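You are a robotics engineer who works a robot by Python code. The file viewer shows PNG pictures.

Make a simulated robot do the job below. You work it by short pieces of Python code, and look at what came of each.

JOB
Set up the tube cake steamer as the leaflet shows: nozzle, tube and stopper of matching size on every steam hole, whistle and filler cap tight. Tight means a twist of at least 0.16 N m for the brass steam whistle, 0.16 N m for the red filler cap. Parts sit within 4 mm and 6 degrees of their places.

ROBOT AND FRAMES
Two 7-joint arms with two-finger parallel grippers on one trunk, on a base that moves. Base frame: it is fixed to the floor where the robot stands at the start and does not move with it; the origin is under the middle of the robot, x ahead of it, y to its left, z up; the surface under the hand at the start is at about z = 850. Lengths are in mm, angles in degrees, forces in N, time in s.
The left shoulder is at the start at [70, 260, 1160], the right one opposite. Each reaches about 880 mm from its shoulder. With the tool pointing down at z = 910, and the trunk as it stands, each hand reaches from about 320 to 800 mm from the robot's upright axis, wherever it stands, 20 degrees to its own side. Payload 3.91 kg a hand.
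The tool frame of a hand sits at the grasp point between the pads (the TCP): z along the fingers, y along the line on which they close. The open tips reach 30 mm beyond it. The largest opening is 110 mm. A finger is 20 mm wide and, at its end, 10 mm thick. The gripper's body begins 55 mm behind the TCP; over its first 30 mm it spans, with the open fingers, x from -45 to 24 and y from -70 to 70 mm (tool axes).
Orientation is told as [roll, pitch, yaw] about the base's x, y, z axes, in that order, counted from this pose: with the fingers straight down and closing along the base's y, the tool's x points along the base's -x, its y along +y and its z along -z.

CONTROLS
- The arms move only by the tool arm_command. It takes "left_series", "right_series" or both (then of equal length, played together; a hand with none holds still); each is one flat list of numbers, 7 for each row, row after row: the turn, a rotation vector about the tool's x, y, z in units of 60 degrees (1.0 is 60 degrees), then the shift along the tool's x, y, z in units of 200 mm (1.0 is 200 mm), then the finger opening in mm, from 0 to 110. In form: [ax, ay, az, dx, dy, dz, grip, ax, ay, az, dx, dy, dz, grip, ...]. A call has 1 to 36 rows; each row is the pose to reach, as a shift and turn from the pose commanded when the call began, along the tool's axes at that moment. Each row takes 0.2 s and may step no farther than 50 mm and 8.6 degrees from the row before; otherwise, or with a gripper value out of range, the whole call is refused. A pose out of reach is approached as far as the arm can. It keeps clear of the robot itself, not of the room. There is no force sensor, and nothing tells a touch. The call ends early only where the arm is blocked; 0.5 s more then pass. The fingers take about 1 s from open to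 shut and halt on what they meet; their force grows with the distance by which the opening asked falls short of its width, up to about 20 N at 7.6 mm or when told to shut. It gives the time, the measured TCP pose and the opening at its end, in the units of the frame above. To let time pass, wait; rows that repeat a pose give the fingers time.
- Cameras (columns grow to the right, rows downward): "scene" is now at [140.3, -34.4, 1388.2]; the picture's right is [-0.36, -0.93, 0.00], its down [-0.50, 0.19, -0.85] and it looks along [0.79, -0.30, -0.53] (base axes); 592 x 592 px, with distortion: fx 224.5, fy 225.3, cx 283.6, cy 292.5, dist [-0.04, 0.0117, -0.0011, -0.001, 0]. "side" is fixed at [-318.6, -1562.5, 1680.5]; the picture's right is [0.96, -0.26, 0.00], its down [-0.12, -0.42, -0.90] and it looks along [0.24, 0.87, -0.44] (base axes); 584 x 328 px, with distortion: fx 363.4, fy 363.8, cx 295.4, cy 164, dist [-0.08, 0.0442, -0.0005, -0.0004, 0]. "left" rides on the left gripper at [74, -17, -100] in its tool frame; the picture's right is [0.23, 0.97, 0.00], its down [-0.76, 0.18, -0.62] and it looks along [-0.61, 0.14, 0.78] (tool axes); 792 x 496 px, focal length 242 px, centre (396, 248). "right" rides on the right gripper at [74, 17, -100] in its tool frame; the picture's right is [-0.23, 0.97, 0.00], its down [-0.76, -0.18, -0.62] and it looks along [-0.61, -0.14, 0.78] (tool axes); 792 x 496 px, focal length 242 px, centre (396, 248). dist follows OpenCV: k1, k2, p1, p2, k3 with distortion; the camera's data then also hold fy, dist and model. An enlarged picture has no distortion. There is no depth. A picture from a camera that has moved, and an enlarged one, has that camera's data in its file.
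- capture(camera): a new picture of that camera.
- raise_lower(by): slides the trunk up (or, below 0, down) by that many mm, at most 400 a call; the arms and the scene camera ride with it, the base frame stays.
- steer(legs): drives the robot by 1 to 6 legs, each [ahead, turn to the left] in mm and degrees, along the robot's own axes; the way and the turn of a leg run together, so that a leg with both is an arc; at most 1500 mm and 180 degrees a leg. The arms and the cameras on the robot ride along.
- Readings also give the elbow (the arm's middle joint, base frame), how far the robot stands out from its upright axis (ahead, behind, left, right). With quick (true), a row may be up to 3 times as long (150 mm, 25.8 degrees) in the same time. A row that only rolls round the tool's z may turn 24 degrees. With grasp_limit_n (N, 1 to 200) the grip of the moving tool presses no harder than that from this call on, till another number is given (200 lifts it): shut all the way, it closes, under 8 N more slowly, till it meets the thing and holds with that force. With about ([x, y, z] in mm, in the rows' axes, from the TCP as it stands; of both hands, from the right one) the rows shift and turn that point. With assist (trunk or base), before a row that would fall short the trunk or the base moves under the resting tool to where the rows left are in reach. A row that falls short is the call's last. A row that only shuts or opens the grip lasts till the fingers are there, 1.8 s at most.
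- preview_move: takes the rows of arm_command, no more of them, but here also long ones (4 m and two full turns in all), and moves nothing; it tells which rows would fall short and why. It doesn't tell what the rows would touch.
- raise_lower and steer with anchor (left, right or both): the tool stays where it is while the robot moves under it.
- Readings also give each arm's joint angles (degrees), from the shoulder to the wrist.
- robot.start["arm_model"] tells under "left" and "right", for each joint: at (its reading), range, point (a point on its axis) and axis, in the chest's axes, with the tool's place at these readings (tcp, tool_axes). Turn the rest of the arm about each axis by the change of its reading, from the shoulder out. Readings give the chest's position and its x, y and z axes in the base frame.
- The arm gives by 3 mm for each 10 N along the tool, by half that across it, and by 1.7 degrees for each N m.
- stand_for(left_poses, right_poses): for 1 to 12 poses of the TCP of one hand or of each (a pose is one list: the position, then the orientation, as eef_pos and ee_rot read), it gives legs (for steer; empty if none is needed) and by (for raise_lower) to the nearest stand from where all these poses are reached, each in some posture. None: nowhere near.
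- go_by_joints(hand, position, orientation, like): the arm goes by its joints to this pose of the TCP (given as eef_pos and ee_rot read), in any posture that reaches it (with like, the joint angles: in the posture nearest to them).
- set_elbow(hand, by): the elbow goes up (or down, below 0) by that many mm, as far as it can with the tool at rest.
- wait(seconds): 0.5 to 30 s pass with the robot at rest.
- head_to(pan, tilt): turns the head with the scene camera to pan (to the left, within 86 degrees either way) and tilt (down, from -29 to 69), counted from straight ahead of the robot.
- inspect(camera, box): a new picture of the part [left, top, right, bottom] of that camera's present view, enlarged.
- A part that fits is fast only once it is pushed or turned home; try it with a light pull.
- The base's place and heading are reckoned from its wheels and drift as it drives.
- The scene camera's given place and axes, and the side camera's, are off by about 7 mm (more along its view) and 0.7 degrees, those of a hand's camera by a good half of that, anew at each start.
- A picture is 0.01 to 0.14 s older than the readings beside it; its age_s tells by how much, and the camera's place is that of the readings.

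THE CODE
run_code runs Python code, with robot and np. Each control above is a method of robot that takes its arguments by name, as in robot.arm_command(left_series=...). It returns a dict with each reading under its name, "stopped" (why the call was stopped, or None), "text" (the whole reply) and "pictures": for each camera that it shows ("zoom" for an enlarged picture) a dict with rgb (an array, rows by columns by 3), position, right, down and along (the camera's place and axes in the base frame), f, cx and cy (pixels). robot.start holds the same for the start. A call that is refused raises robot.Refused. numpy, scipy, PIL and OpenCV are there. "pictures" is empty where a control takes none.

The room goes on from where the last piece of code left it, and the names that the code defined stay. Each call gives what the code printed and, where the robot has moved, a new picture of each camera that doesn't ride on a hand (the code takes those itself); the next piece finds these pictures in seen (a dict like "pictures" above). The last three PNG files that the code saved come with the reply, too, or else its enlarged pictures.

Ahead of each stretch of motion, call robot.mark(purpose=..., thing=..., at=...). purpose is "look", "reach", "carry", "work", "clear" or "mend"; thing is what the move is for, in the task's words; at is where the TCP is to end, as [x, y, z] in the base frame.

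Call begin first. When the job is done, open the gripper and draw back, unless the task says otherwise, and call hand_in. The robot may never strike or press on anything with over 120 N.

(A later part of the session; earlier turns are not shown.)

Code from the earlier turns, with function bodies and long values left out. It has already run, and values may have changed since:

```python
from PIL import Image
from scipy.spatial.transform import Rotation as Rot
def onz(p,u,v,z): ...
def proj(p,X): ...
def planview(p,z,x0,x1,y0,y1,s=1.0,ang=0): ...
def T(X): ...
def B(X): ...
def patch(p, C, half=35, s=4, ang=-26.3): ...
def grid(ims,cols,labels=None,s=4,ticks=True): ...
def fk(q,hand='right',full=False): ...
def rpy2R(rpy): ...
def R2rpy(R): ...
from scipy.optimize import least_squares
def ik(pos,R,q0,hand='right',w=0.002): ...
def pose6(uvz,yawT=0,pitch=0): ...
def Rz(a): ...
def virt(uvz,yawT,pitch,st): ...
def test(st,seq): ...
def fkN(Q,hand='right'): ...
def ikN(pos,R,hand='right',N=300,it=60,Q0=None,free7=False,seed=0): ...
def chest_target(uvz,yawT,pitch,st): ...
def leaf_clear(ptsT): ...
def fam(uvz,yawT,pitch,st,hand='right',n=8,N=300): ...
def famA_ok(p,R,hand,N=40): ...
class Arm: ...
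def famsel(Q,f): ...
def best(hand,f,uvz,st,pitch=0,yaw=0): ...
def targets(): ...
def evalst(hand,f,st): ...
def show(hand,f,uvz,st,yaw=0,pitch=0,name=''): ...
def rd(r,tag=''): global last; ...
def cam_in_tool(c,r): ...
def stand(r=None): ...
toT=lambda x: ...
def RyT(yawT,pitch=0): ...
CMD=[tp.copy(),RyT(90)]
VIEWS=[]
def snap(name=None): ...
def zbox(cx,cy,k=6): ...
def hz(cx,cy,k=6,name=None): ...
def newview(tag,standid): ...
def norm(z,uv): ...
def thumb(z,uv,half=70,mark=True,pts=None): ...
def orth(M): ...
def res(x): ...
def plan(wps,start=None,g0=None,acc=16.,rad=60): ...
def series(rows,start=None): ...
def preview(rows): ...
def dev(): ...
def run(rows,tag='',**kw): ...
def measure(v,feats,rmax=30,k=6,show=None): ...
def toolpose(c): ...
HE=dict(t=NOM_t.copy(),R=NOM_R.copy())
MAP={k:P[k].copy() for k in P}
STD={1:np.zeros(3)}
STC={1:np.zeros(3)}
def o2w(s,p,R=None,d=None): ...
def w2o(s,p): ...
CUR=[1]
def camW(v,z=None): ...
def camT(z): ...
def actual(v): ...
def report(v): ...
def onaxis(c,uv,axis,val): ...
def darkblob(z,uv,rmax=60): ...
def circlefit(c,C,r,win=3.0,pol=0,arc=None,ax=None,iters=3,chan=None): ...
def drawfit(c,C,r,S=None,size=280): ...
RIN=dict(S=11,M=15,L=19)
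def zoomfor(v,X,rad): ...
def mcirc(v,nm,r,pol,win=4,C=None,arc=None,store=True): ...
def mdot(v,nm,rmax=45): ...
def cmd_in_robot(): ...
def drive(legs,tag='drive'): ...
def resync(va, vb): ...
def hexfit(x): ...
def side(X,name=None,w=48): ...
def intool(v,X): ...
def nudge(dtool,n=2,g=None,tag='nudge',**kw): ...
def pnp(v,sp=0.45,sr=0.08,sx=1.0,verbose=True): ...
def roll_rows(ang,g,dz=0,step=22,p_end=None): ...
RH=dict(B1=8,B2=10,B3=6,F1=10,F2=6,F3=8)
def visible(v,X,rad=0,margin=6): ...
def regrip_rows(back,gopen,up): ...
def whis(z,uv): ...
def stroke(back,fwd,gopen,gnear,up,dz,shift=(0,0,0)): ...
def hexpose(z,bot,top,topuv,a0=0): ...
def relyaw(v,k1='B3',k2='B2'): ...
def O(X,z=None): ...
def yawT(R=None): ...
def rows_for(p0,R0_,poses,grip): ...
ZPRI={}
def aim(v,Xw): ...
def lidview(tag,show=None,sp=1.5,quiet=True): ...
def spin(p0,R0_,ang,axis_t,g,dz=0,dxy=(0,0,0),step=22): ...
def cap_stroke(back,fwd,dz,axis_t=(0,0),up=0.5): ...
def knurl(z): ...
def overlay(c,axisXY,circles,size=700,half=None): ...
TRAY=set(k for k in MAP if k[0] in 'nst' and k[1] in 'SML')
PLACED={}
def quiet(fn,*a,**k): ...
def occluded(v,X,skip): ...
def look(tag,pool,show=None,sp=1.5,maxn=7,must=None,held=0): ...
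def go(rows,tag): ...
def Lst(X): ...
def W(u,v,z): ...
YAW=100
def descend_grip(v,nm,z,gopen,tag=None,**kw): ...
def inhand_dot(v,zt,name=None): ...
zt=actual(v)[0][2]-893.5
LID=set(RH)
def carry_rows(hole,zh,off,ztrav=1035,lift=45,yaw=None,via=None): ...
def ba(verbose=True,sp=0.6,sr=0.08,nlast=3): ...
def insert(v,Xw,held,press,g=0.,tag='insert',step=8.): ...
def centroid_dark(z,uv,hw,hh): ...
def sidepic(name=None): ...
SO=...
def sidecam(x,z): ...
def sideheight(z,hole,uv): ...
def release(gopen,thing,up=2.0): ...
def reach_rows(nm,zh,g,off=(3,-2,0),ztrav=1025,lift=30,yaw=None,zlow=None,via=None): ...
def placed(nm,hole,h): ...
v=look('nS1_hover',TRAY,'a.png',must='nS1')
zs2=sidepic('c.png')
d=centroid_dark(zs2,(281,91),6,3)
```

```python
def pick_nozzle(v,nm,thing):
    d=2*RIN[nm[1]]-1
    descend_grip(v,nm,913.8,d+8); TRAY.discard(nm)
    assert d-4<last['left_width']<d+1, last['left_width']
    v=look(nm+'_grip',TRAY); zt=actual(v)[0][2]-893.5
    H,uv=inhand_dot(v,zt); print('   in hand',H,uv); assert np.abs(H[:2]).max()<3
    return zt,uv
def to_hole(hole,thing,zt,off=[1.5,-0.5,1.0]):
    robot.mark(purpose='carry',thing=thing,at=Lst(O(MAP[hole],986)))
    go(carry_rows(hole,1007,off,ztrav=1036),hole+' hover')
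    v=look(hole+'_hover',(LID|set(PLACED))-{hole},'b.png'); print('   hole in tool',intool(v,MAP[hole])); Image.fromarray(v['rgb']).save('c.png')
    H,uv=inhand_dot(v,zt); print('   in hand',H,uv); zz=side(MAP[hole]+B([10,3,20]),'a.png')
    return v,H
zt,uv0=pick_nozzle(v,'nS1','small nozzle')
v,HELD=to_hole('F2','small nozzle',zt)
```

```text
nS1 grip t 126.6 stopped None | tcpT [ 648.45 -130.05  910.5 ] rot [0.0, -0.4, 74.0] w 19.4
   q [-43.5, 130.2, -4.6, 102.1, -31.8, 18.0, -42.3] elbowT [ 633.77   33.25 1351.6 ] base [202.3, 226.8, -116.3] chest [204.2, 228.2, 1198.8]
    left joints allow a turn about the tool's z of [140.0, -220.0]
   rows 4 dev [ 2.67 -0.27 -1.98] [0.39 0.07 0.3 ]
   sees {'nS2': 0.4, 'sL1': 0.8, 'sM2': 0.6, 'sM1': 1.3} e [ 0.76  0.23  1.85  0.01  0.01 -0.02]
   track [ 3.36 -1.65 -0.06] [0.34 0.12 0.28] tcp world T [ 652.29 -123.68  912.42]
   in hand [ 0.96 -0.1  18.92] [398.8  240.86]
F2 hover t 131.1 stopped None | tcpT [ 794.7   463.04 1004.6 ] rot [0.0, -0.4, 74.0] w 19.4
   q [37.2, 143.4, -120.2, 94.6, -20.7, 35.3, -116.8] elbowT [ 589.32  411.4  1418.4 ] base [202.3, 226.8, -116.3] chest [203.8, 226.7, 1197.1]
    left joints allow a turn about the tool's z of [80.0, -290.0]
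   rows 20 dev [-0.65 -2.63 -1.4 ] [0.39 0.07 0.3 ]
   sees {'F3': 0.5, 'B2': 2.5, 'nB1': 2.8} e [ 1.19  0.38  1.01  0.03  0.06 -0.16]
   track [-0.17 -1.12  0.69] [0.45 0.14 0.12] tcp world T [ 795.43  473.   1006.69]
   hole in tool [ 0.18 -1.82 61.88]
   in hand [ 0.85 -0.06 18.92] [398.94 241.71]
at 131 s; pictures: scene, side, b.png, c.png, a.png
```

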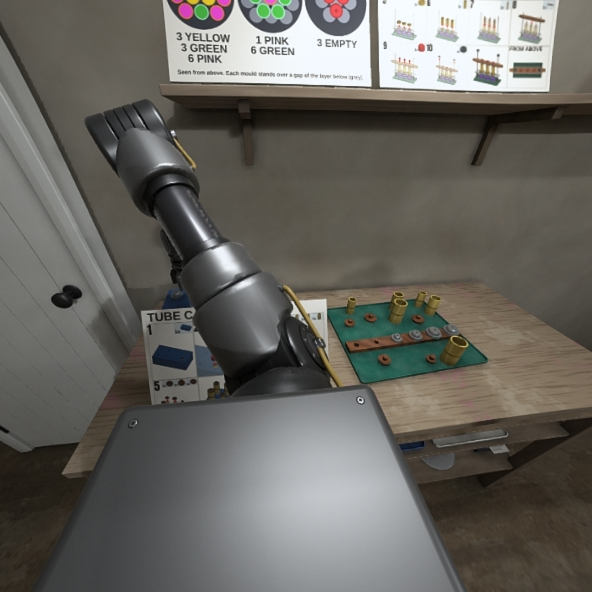

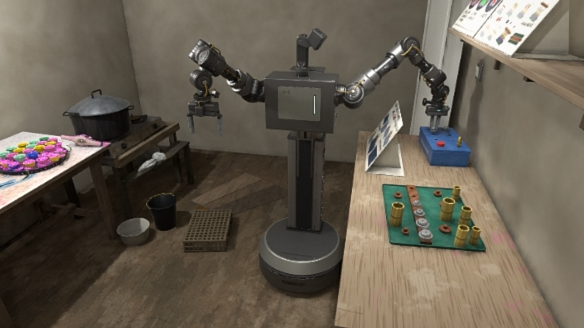

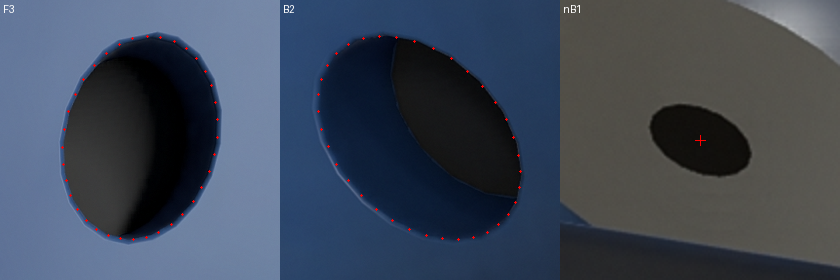

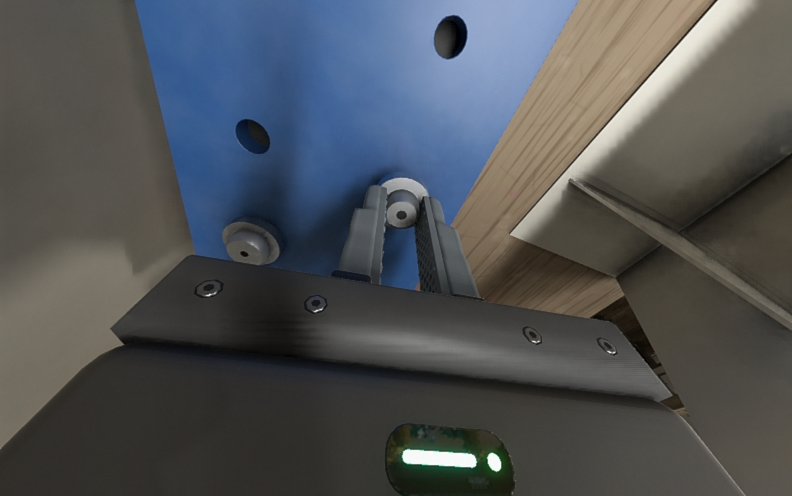

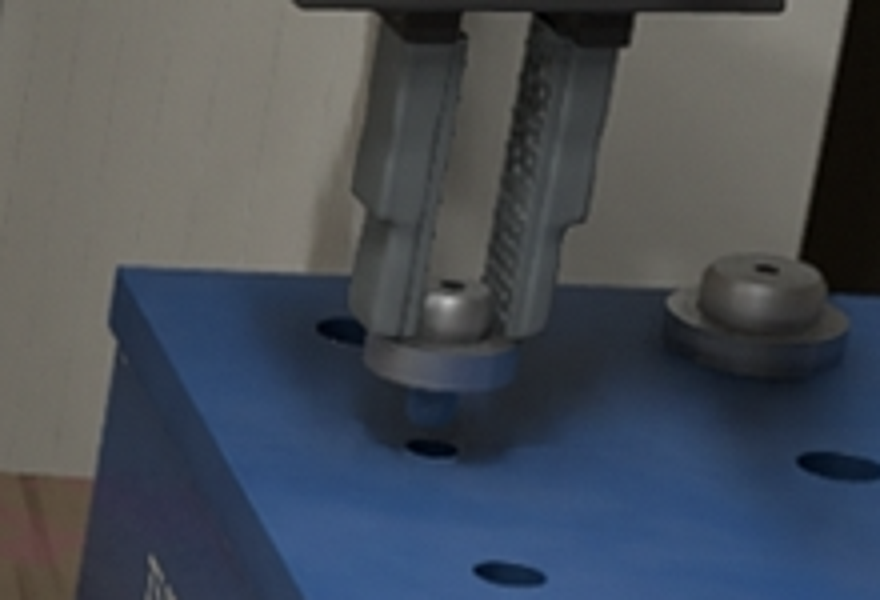

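```python
def seat_nozzle(v,hole,H,zt):
    insert(v,MAP[hole],H+[0,0,20],1.0)
    v=look(hole+'_in',(LID|set(PLACED))-{hole}); t=intool(v,MAP[hole]); H2,uv=inhand_dot(v,zt)
    gap=t[2]-(zt+20); print('   hole in tool',t,'in hand',H2,'gap',round(gap,2))
    assert gap<3.0 and np.linalg.norm(H2[:2]-H[:2])<1.0
    placed('n'+hole,hole,20.7); LID.discard(hole)
    p,R=o2w(v['stand'],*actual(v)); MAP['n'+hole][:2]=(p+R@H2)[:2]
    return v
def to_part(nm,thing,zh,g,zg,off=(3.5,-2,0.5),**kw):
    robot.mark(purpose='reach',thing=thing,at=Lst(O(MAP[nm],zg)))
    go(reach_rows(nm,zh,g,off=off,**kw),nm+' hover')
    v=look(nm+'_hover',TRAY,must=nm); print('   target in tool',intool(v,MAP[nm])); Image.fromarray(v['rgb']).save('b.png')
    return v
v=seat_nozzle(v,'F2',HELD,zt)
release(32,'small nozzle')
v=to_part('nS2','small nozzle',932,36,913.5); sidepic('a.png');
```

```text
shift [  1.56   1.15 -22.96]
insert t 132.3 stopped None | tcpT [798.52 465.71 984.8 ] rot [-0.1, -0.2, 74.0] w 19.4
   q [39.7, 141.5, -122.2, 93.6, -20.2, 33.5, -116.9] elbowT [ 601.32  414.2  1401.8 ] base [202.3, 226.8, -116.3] chest [203.2, 227.2, 1198.2]
    left joints allow a turn about the tool's z of [80.0, -300.0]
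   rows 4 dev [ 1.61 -1.12  2.76] [ 0.21 -0.06  0.3 ]
   sees {'F3': 0.1, 'B2': 0.1} e [-0.03  1.11  0.36  0.   -0.   -0.03]
   track [ 0.49 -0.86  3.44] [ 0.26 -0.01  0.21] tcp world T [797.65 474.43 985.48]
   hole in tool [ 0.87  0.72 40.66] in hand [ 0.81 -0.07 18.92] gap 1.74
open t 133.0 stopped None | tcpT [798.56 466.29 984.8 ] rot [0.0, -0.3, 74.0] w 32.3
   q [39.6, 141.6, -122.2, 93.7, -20.2, 33.6, -116.9] elbowT [ 598.28  414.49 1402.  ] base [202.4, 226.8, -116.3] chest [204.9, 226.8, 1198.2]
    left joints allow a turn about the tool's z of [80.0, -300.0]
   rows 1 dev [ 1.66 -0.54  0.76] [0.3  0.05 0.3 ]
nS2 hover t 137.7 stopped None | tcpT [ 653.34 -204.05  929.6 ] rot [0.0, -0.3, 74.0] w 36.2
   q [-51.2, 135.7, 3.0, 87.8, -33.2, 28.7, -42.4] elbowT [ 605.27   -7.94 1344.9 ] base [202.4, 226.8, -116.3] chest [205.1, 226.9, 1198.2]
    left joints allow a turn about the tool's z of [140.0, -230.0]
   rows 21 dev [ 3.82 -2.19 -1.9 ] [0.3  0.05 0.3 ]
   drop sL1 11.1
   drop nM2 9.5
   sees {'nS2': 2.0, 'sS1': 1.0, 'tS1': 0.7} e [ 0.73  0.24 -0.46 -0.07  0.46  0.47]
   track [ 3.01 -1.04 -1.85] [-0.    0.55  0.65] tcp world T [ 656.02 -195.13  929.65]
   target in tool [ 1.09 -0.65 36.15]
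at 138 s; pictures: scene, side, b.png, a.png
```

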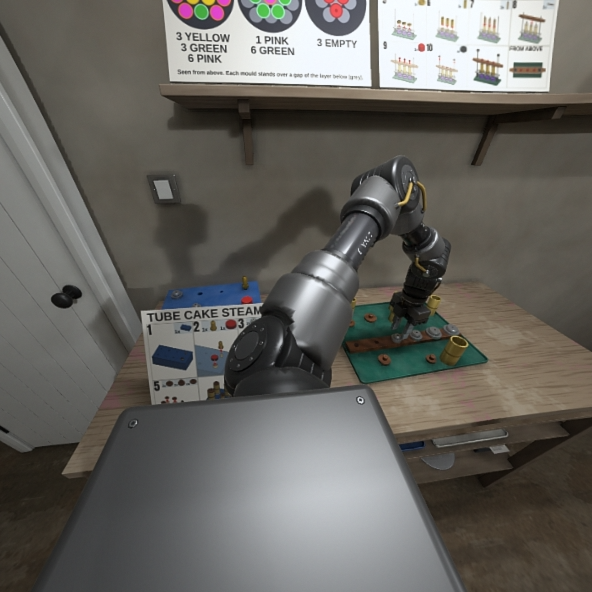

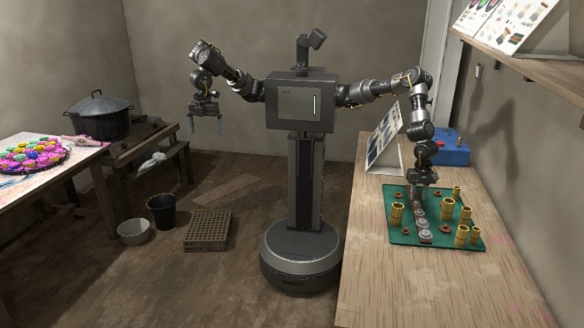

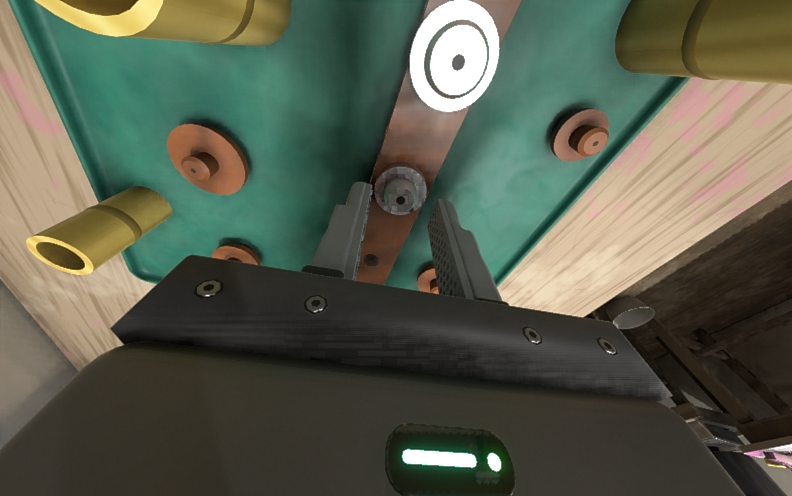

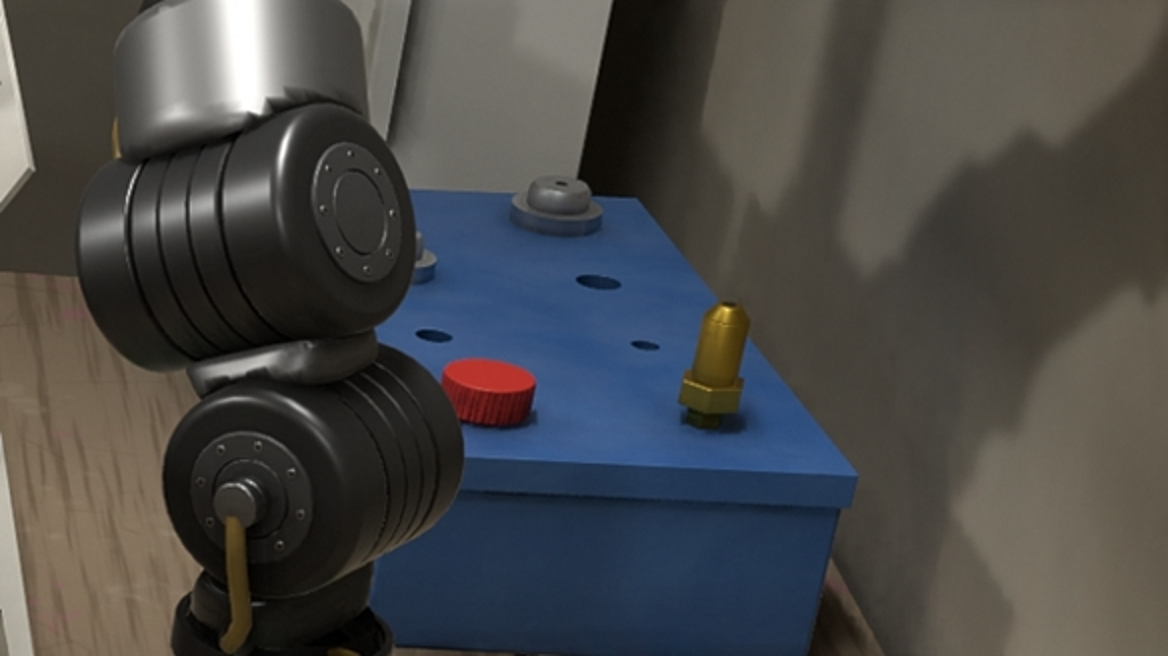

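```python
def pnp(v,sp=1.2,sr=0.08,verbose=True,sig=None):
    ks=list(v['obs']); p0,R0_=toolpose(v['cam']); X=np.array([MAP[k] for k in ks]); n=np.array([v['obs'][k] for k in ks])
    sx=np.array([2.5 if k[0]=='n' else 1.3 for k in ks])[:,None]; w=np.ones((len(ks),1)); e=np.zeros(6)
    def pr(e):
        p,Rt=o2w(v['stand'],p0+e[:3],Rot.from_rotvec(np.radians(e[3:])).as_matrix()@R0_)
        Y=(X-p-Rt@HE['t'])@(Rt@HE['R']); return (Y[:,:2]/Y[:,2:]-n)*1449/sx
    for it in range(4):
        e=least_squares(lambda e:np.r_[(pr(e)*w).ravel(),e/[sp,sp,0.8,sr,sr,sr]],e).x
        w=1/np.sqrt(1+(np.linalg.norm(pr(e),axis=1)[:,None]/2.5)**2)
    v['e']=e
def look(tag,pool,show=None,sp=1.2,maxn=8,must=None,refit=False):
    v=newview(tag,CUR[0]); ims=[]; lab=[]; o=camW(v)['position']; n=0
    for k in sorted(pool,key=lambda k:-1 if k==must else np.linalg.norm(MAP[k]-o)):
        X=MAP[k]; r=RH[k] if k in RH else (RIN[k[1]] if k[0]=='t' and k[1] in 'SML' else TUBER.get(k,2))
        if n>=maxn or np.linalg.norm((X-o)[:2])>2.1*(o[2]-X[2]): continue
        if k!=must and (not visible(v,X,r*0.5) or occluded(v,X,k)): continue
        im=quiet(mcirc,v,k,r,1,3.5+(sp>3)*3) if (k in RH or k[0]=='t') else quiet(mdot,v,k,45+(sp>3)*45)
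        ims.append(im); lab.append(k); n+=k in v['obs']
    v['loose']={k:v['obs'].pop(k) for k in list(v['obs']) if k[0]=='n' and k[1] in 'SML'}
    if v['obs']:
        if refit: ba(False)
        else: pnp(v,sp=sp)
    c=camW(v); c.update(f=1449,cx=0,cy=0)
    print('   sees',{k:float(np.linalg.norm(proj(c,MAP[k])-1449*v['obs'][k]).round(1)) for k in v['obs']},'e',v.get('e'))
    for k,nn in v['loose'].items():
        X=onz(c,*(1449*nn),893.5); print('     ',k,'moved by',T(X-MAP[k])[:2]); MAP[k]=X
    p,R=actual(v); print('   track',T(p-v['cmd'][0]),T(np.degrees(Rot.from_matrix(R@v['cmd'][1].T).as_rotvec())),'tcp world T',T(o2w(v['stand'],p)))
    if show and ims: grid(ims,min(8,len(ims)),lab,ticks=False).save(show)
    return v
TUBER={}
def occluded(v,X,skip):
    o=camW(v)['position']
    for k in list(TRAY)+list(PLACED):
        if k[0]=='t' and k!=skip:
            C=MAP[k]; r=(RIN[k[1]] if k[1] in 'SML' else TUBER[k])+4+4
            if X[2]<C[2]:
                s=np.linspace(0,(C[2]-X[2])/(o[2]-X[2]),20)[:,None]
                if np.linalg.norm((X+(o-X)*s)[:,:2]-C[:2],axis=1).min()<r: return True
    return False
VIEWS.pop()
for vv in VIEWS:
    if vv['tag'].startswith(('nM1_grip','nS1_')):
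        for k in list(vv['obs']):
            if k[0]=='n': del vv['obs'][k]
    if vv['tag'] in('B1_in','B1_in2','B1_pull','F2_in'): vv['skip']=True
v=look('nS2_hover',TRAY,'a.png',must='nS2',refit=True); print('   target in tool',intool(v,MAP['nS2']))
print({k:T(MAP[k]).round(1).tolist() for k in sorted(TRAY)},HE['t'])
```

```text
sees {'sS1': 0.1, 'sL1': 0.2, 'tS1': 0.1} e [ 0.43 -0.34  0.29 -0.02 -0.01  0.05]
      nS2 moved by [-0.14 -0.16]
      nM2 moved by [-0.15  0.09]
   track [ 3.   -1.69 -1.1 ] [0.25 0.15 0.22] tcp world T [ 656.07 -195.88  930.4 ]
   target in tool [ 0.57 -0.34 36.9 ]
{'nL1': [664.8, -338.9, 893.3], 'nL2': [669.2, -410.0, 893.5], 'nM2': [660.6, -267.5, 893.5], 'nS2': [656.4, -196.2, 893.5], 'sL1': [777.9, -159.5, 884.1], 'sL2': [751.0, -339.0, 884.3], 'sM1': [759.4, -71.2, 884.2], 'sM2': [584.8, -120.8, 884.1], 'sS1': [568.7, -267.8, 884.4], 'sS2': [600.7, -385.3, 884.5], 'tL1': [765.6, -253.9, 941.7], 'tL2': [565.9, -327.4, 941.3], 'tM1': [829.4, -283.1, 929.3], 'tM2': [786.3, -414.8, 926.2], 'tS1': [829.0, -97.1, 921.5], 'tS2': [836.3, -396.9, 916.6]} [ 66.94 -17.68 -97.43]
at 138 s; pictures: a.png
```

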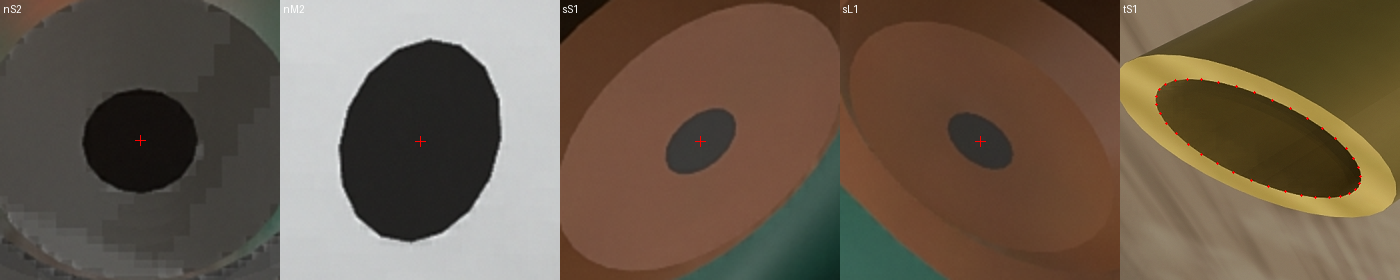

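```python
for k in TRAY:
    if k[0]=='t': ZPRI[k]=({'S':921.7,'M':931.7,'L':941.7}[k[1]],1.0)
for k in ('tS2','tM2'): MAP[k]=MAP[k]+B([2.5,-1.5,0]); MAP[k][2]=ZPRI[k][0]
zt,uv0=pick_nozzle(v,'nS2','small nozzle')
v,HELD=to_hole('B3','small nozzle',zt)
```

```text
nS2 grip t 139.4 stopped None | tcpT [ 654.82 -203.43  913.9 ] rot [0.0, -0.3, 74.0] w 19.4
   q [-53.5, 135.3, 3.6, 87.2, -32.1, 27.6, -42.2] elbowT [ 603.99  -14.6  1332.  ] base [202.4, 226.8, -116.3] chest [205.1, 226.7, 1198.2]
    left joints allow a turn about the tool's z of [140.0, -230.0]
   rows 4 dev [ 4.96 -1.23 -1.  ] [0.3  0.05 0.3 ]
   sees {'sS1': 0.2, 'sL1': 0.2} e [-0.5  -0.6   0.62 -0.   -0.01  0.02]
      nM2 moved by [-0.01 -0.02]
   track [ 3.38 -0.66 -0.02] [0.3  0.17 0.23] tcp world T [ 656.79 -195.19  914.88]
   in hand [ 1.06 -0.17 21.38] [398.19 238.03]
B3 hover t 143.9 stopped None | tcpT [ 898.41  393.82 1006.6 ] rot [-0.1, -0.3, 74.0] w 19.4
   q [33.4, 129.6, -111.0, 74.8, -24.6, 46.2, -111.6] elbowT [ 651.87  349.62 1375.3 ] base [202.4, 226.8, -116.3] chest [205.1, 226.9, 1198.1]
    left joints allow a turn about the tool's z of [110.0, -320.0]
   rows 20 dev [2.41 0.9  0.6 ] [ 0.31 -0.05  0.3 ]
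   sees {'F3': 0.2} e [ 0.62 -0.58 -0.32 -0.   -0.01  0.  ]
   track [2.44 0.7  1.6 ] [0.37 0.11 0.26] tcp world T [ 899.09  402.47 1007.6 ]
   hole in tool [ 1.43  1.1  62.65]
   in hand [ 0.92 -0.07 21.38] [398.73 239.3 ]
at 144 s; pictures: scene, side, b.png, c.png, a.png
```

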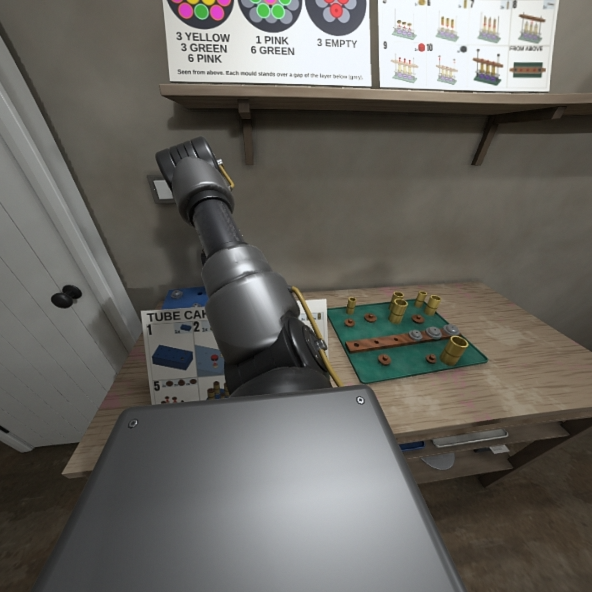

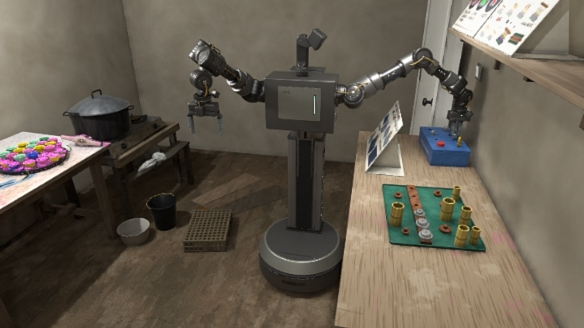

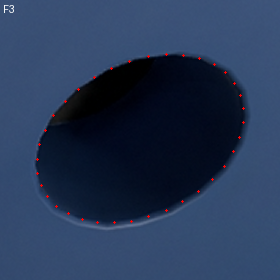

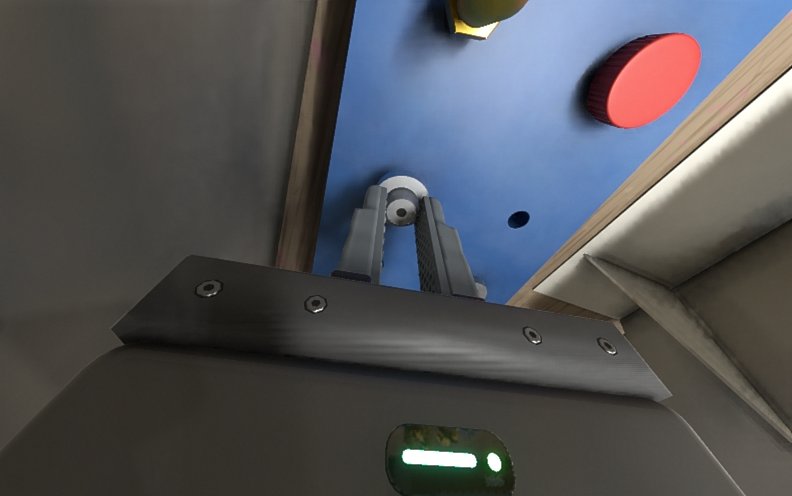

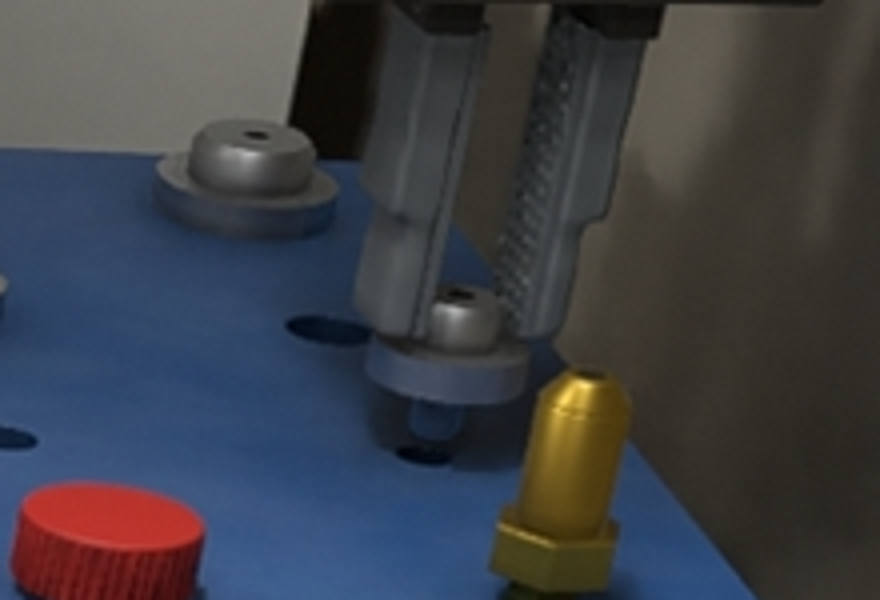

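```python
v=seat_nozzle(v,'B3',HELD,zt)
release(32,'small nozzle')
zs2=sidepic('a.png')
def virt_preview(rows,dv=0,dz=0):
    """preview rows as if the base had first moved by dv along the table and the trunk by dz"""
    sh=-B([0,dv,dz]); return preview([(p+sh,R,g) for p,R,g in rows])
def roundtrip(nm,zg,hole,zp,ztrav=1036,yaw=None,pyaw=None):
    yaw=YAW if yaw is None else yaw; R=RyT(yaw); a=O(MAP[nm],zg)-B([3.5,-2,0]); out=[]
    if nm: out+=[(W(822,305,ztrav),R,40),(W(max(730,T(a)[0]),0,ztrav-10),R,40),(np.r_[a[:2],ztrav-20],R,40),(a+[0,0,40],R,40),(a-[0,0,2],R,40),(a+[0,0,50],R,40)]
    if hole:
        b=O(MAP[hole],zp); out+=[(W(max(730,T(a)[0]),0,ztrav-10),R,40),(W(822,305,ztrav),R,40),(np.r_[b[:2],ztrav],R,40),(b-[0,0,3],R,40)]
    return out
print('nM2',virt_preview(roundtrip('nM2',913.5,'F3',985)))
for dv in (-50,-65,-80,-95,-110): print(dv,'nL1',virt_preview(roundtrip('nL1',913.5,'B2',985),dv))
for dv,dz in ((-110,0),(-130,0),(-150,0),(-100,-50),(-120,-50)): print(dv,dz,'nL2',virt_preview(roundtrip('nL2',913.5,'F1',985),dv,dz))
```

```text
shift [ -1.1   -0.58 -21.28]
insert t 145.1 stopped None | tcpT [896.61 391.6  987.9 ] rot [-0.1, -0.2, 74.0] w 19.4
   q [35.3, 128.2, -112.6, 75.3, -24.0, 43.9, -111.0] elbowT [ 656.46  355.68 1364.4 ] base [202.4, 226.8, -116.3] chest [204.2, 227.6, 1197.5]
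    left joints allow a turn about the tool's z of [120.0, -320.0]
   rows 4 dev [ 1.71 -0.75  4.18] [ 0.21 -0.06  0.3 ]
   sees {'F3': 0.2} e [ 1.06 -0.56 -0.47 -0.   -0.01  0.  ]
   track [ 2.02 -0.8   4.83] [ 0.43 -0.01  0.22] tcp world T [897.58 400.38 988.55]
   hole in tool [-0.44 -0.66 43.62] in hand [ 0.88 -0.09 21.38] gap 2.24
open t 145.8 stopped None | tcpT [896.87 391.06 986.5 ] rot [0.0, -0.2, 74.0] w 32.3
   q [35.2, 128.4, -112.4, 75.8, -24.1, 43.6, -110.9] elbowT [ 657.58  356.12 1362.1 ] base [202.4, 226.8, -116.3] chest [204.3, 226.7, 1197.9]
    left joints allow a turn about the tool's z of [120.0, -320.0]
   rows 1 dev [ 1.98 -1.29  0.78] [0.2  0.04 0.3 ]
nM2 every row is in reach
-50 nL1 every row is in reach
-65 nL1 every row is in reach
-80 nL1 every row is in reach
-95 nL1 every row is in reach
-110 nL1 every row is in reach
-110 0 nL2 left hand would fall short: row 5 (row 5: joint 1, 2 at its end (1 is at the shoulder); short by 21.0 mm and 0.0 degrees; another posture of the arm reaches the last pose; with assist the robot looks for a place from which the rows are in reach)
-130 0 nL2 every row is in reach
-150 0 nL2 every row is in reach
-100 -50 nL2 left hand would fall short: row 3, 4, 9, 10 (row 3: joint 2 at its end (1 is at the shoulder); short by 15.0 mm and 0.0 degrees; another posture of the arm reaches the last pose; with assist the robot looks for a place from which the rows are in reach)
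-120 -50 nL2 left hand would fall short: row 9 (row 9: joint 2, 5 at its end (1 is at the shoulder); short by 207.0 mm and 0.0 degrees; another posture of the arm reaches the last pose; with assist the robot looks for a place from which the rows are in reach)
at 146 s; pictures: scene, side, a.png
```

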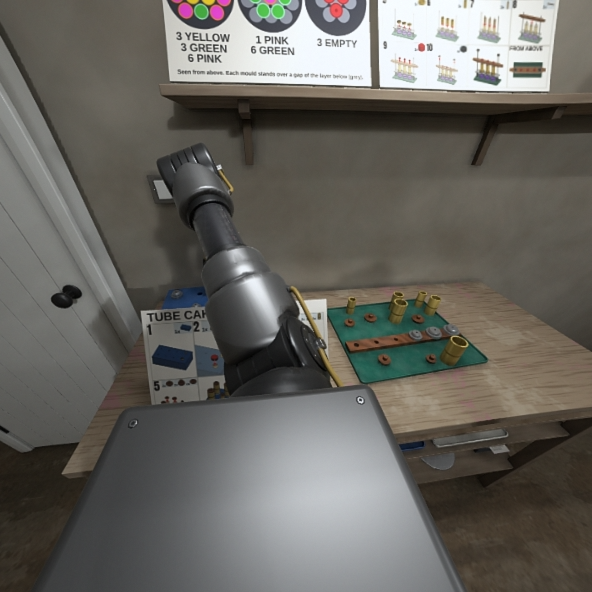

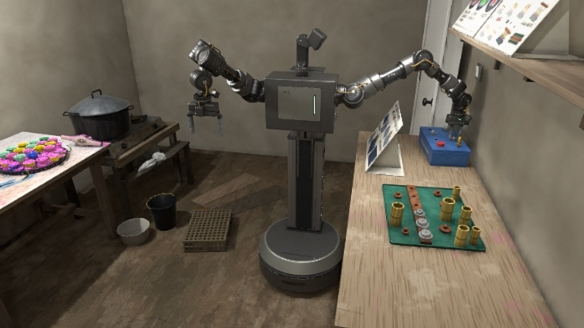

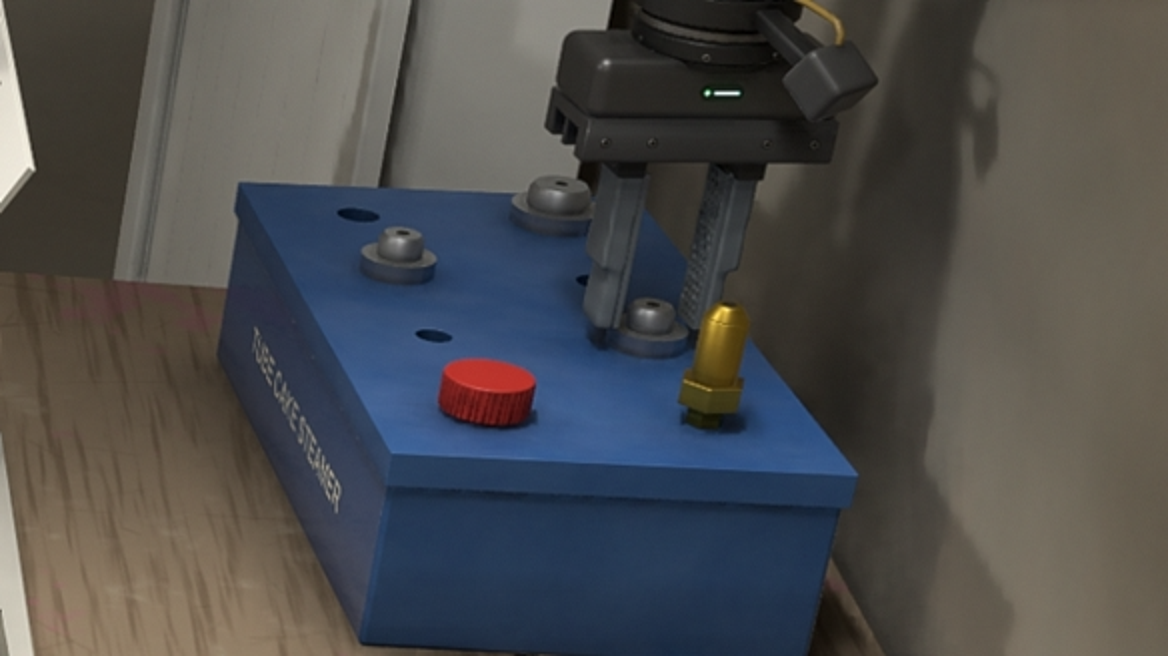

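```python
TOP={'S':921.7,'M':931.7,'L':941.7}; TH_={'S':66,'M':76,'L':86}
def short(t): return '#' if t.startswith('every') else '.'
dvs=[40,0,-40,-70,-100,-130,-160,-190,-220,-250]
print('     ',dvs)
for nm in ('nM2','nL1','nL2','tS1','tS2','tM1','tM2','tL1','tL2','sS1','sS2','sM1','sM2','sL1','sL2'):
    zg={'n':913.5,'s':902,'t':TOP[nm[1]]+2}[nm[0]]
    print(nm,'  '.join(short(virt_preview(roundtrip(nm,zg,None,0,ztrav=1036 if nm[0]=='n' else 1050),dv)) for dv in dvs))
for hole in RH:
    for zp,zt_ in ((985,1036),(1030,1110)):
        R=RyT(YAW); b=O(MAP[hole],zp); rows=[(W(822,305,1050),R,40),(W(750,100,zt_),R,40),(W(822,305,zt_),R,40),(np.r_[b[:2],zt_],R,40),(b-[0,0,3],R,40)]
        print(hole,zp,'  '.join(short(virt_preview(rows,dv)) for dv in dvs))
```

```text
[40, 0, -40, -70, -100, -130, -160, -190, -220, -250]
nM2 .  #  #  #  #  #  #  #  #  #
nL1 .  .  .  #  #  #  #  #  #  #
nL2 .  .  .  .  .  #  #  #  #  #
tS1 #  #  #  #  #  #  #  #  #  #
tS2 .  .  .  .  .  .  .  .  #  #
tM1 .  .  .  .  #  #  #  #  #  #
tM2 .  .  .  .  .  .  .  #  #  #
tL1 .  #  #  #  #  #  #  #  #  #
tL2 .  .  #  #  #  #  #  #  #  .
sS1 .  #  #  #  #  #  #  #  #  .
sS2 .  .  .  .  #  #  #  #  #  .
sM1 #  #  #  #  #  #  #  #  #  #
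sM2 #  #  #  #  #  #  #  #  .  .
sL1 #  #  #  #  #  #  #  #  #  #
sL2 .  .  .  .  .  #  #  #  #  #
B1 985 #  #  #  .  .  .  .  .  .  .
B1 1030 #  #  #  .  .  .  .  .  .  .
B2 985 #  #  #  #  #  #  .  .  .  .
B2 1030 #  #  #  #  #  #  .  .  .  .
B3 985 #  #  #  #  #  #  #  #  .  .
B3 1030 #  #  #  #  #  #  #  #  .  .
F1 985 #  #  #  #  #  #  .  .  .  .
F1 1030 .  .  .  #  #  #  .  .  .  .
F2 985 #  #  #  #  #  #  #  #  #  .
F2 1030 .  .  .  #  #  #  #  #  #  .
F3 985 #  #  #  #  #  #  #  #  #  #
F3 1030 #  #  .  #  #  #  #  #  #  #
at 146 s; pictures: scene, side
```

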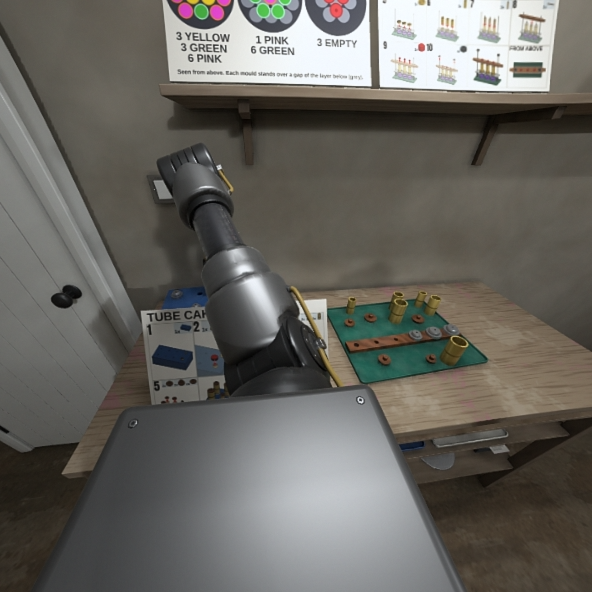

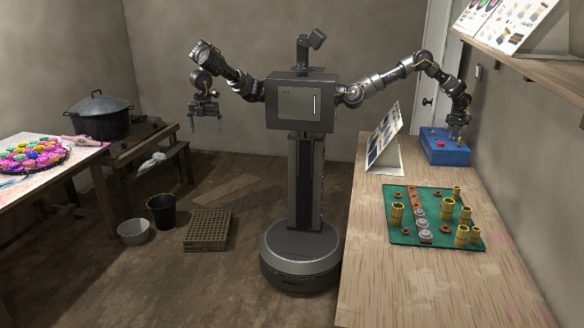

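```python
def drive(legs,tag='drive'):
    pr,Rr=cmd_in_robot(); x0,y0,h0=last['robot x, y, heading']
    pa,Ra=toolpose(snap()); pm=np.array(last['left_eef_pos']); da=(pa+pm)/2-CMD[0]
    r=robot.steer(legs=legs); rd(r,tag)
    x,y,h=r['robot x, y, heading']; M=Rz(h-h0)
    pb,Rb=toolpose(snap()); pm=np.array(r['left_eef_pos']); z=CMD[0][2]
    est1=Rz(h)@pr+[x,y,0]; est2=(pb+pm)/2-M@da
    CMD[0]=0.3*est1+0.7*est2; CMD[0][2]=z; CMD[1]=M@CMD[1]
    s=max(STD)+1; STC[s]=np.array([x,y,0.]); c=o2w(CUR[0],STC[s]); STD[s]=np.r_[(c-STC[s])[:2],STD[CUR[0]][2]]; CUR[0]=s
    print('   stand',np.array(stand()),'dev',*dev(),'est diff',est1-est2)
    if r['stopped']: raise RuntimeError(r['text'])
    return r
def from_mid(nm,zh,g,off=(3.5,-2,0.5),zlow=1015,yaw=None):
    tg=O(MAP[nm],zh)-B(off); yaw=YAW if yaw is None else yaw
    return plan([dict(p=np.r_[tg[:2],max(zh+50,zlow-15)],R=RyT(yaw),g=g,r=25),dict(p=tg,v=25)])
robot.mark(purpose='reach',thing='medium nozzle',at=Lst(O(MAP['nM2'],913.5)))
go(plan([dict(p=CMD[0]+[0,0,40],v=32,r=20),dict(p=W(822,305,1025),r=80),dict(p=W(760,60,1018),g=44)]),'to mid')
drive([[130,0]])
go(from_mid('nM2',932,44),'nM2 hover')
v=look('nM2_hover',TRAY,'a.png',must='nM2',sp=5,refit=True); print('   target in tool',intool(v,MAP['nM2']),STD[CUR[0]]); Image.fromarray(v['rgb']).save('b.png')
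```

```text
to mid t 149.0 stopped None | tcpT [ 761.26   49.29 1016.9 ] rot [-0.1, -0.1, 74.1] w 43.2
   q [5.5, 129.5, -48.6, 108.0, -40.2, 26.4, -69.0] elbowT [ 649.36  222.22 1423.  ] base [202.4, 226.8, -116.3] chest [204.5, 226.7, 1197.6]
    left joints allow a turn about the tool's z of [110.0, -250.0]
   rows 12 dev [ 3.57 -2.54 -1.1 ] [ 0.12 -0.08  0.4 ]
drive t 151.0 stopped None | tcpT [ 758.18  -75.6  1017.9 ] rot [0.0, 0.1, 73.8] w 43.2
   q [5.5, 129.5, -48.6, 108.0, -40.2, 26.4, -69.0] elbowT [ 649.13   95.16 1421.7 ] base [151.3, 117.4, -116.6] chest [150.6, 116.5, 1199.4]
   stand [  83.62  172.28  -90.3  1199.4 ] dev [ 1.87 -2.65 -0.1 ] [-0.1  -0.02  0.4 ] est diff [ 3.88 -1.09 -0.26]
nM2 hover t 153.4 stopped None | tcpT [ 656.4  -276.15  930.4 ] rot [0.0, 0.0, 73.8] w 43.2
   q [-42.8, 129.4, -0.5, 97.7, -37.1, 21.7, -45.0] elbowT [ 632.85  -89.46 1355.6 ] base [151.3, 117.4, -116.6] chest [149.6, 116.3, 1197.3]
    left joints allow a turn about the tool's z of [140.0, -230.0]
   rows 10 dev [ 3.23 -2.97 -1.1 ] [0.  0.  0.1]
   sees {'tL1': 0.1, 'tL2': 0.1, 'sS2': 0.1, 'sS1': 0.1} e [ 0.    0.   -0.39  0.04 -0.01 -0.  ]
      nM2 moved by [-0.02 -0.08]
      nL1 moved by [ 0.02 -0.02]
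   track [ 3.28 -4.31 -0.51] [0.01 0.05 0.16] tcp world T [ 660.51 -269.11  930.99]
   target in tool [-1.47 -0.47 37.49] [3.49 3.85 0.34]
at 153 s; pictures: scene, side, a.png, b.png
```

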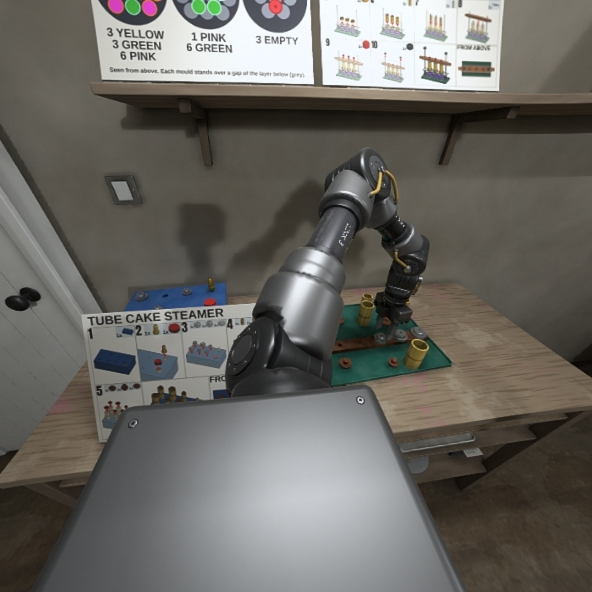

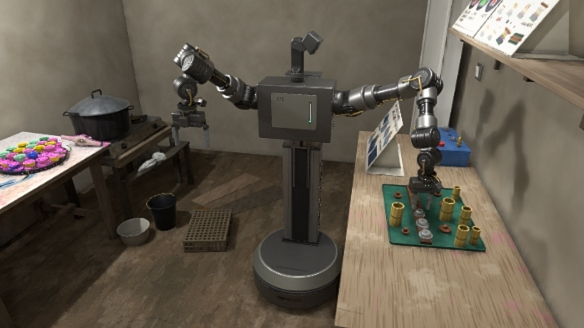

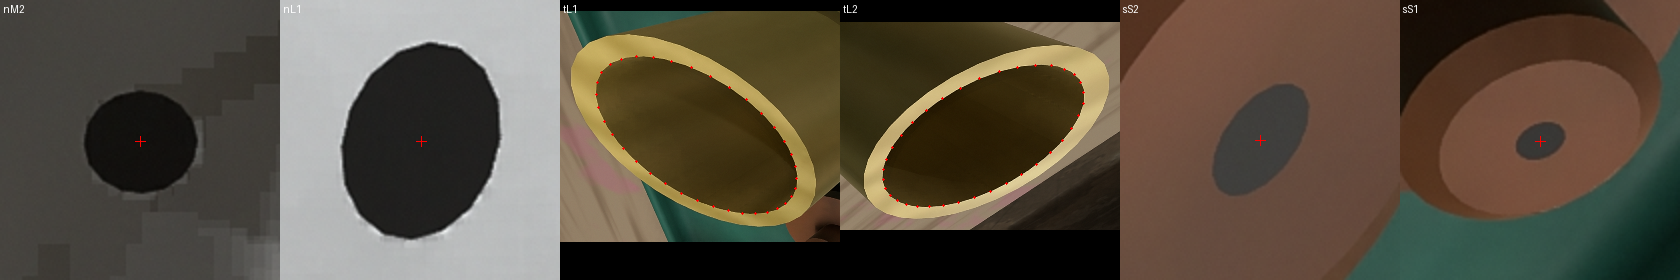

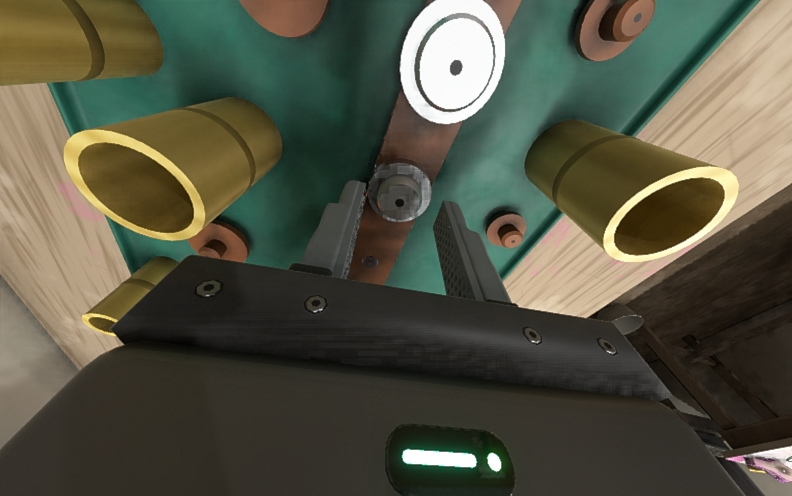

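```python
zt,uv0=pick_nozzle(v,'nM2','medium nozzle')
v,HELD=to_hole('F3','medium nozzle',zt)
```

```text
nM2 grip t 155.0 stopped None | tcpT [ 656.93 -277.9   913.2 ] rot [0.2, -0.1, 74.2] w 27.0
   q [-45.9, 129.0, 0.6, 96.8, -35.8, 20.6, -44.4] elbowT [ 633.97  -97.61 1340.4 ] base [151.3, 117.5, -116.6] chest [149.5, 116.2, 1197.3]
    left joints allow a turn about the tool's z of [140.0, -230.0]
   rows 4 dev [ 3.59 -6.25 -1.11] [0.06 0.21 0.5 ]
   sees {'tL1': 0.2, 'tL2': 0.2, 'sS2': 0.4, 'sS1': 0.5} e [ 0.2  -0.44  0.09 -0.04 -0.02 -0.01]
      nL1 moved by [0.03 0.01]
   track [ 2.66 -6.46 -0.5 ] [0.13 0.2  0.55] tcp world T [ 660.07 -269.73  913.81]
   in hand [-1.75 -0.15 20.31] [392.67 259.05]
F3 hover t 159.7 stopped None | tcpT [ 801.17  381.8  1004.8 ] rot [0.2, -0.1, 74.2] w 27.0
   q [43.5, 144.3, -123.4, 86.9, -26.2, 38.9, -124.5] elbowT [ 587.64  308.28 1398.  ] base [151.3, 117.4, -116.6] chest [149.4, 116.5, 1197.3]
    left joints allow a turn about the tool's z of [70.0, -300.0]
   rows 21 dev [-0.83 -2.47 -1.2 ] [0.06 0.21 0.5 ]
   sees {'nB3': 4.0, 'B2': 1.5} e [-0.99 -1.22  0.74  0.01 -0.01  0.03]
   track [-1.76 -4.22  0.53] [0.01 0.17 0.57] tcp world T [ 800.42  389.26 1006.53]
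   hole in tool [-3.01 -4.06 61.53]
   in hand [-1.86 -0.14 20.31] [392.48 259.9 ]
at 160 s; pictures: scene, side, b.png, c.png, a.png
```

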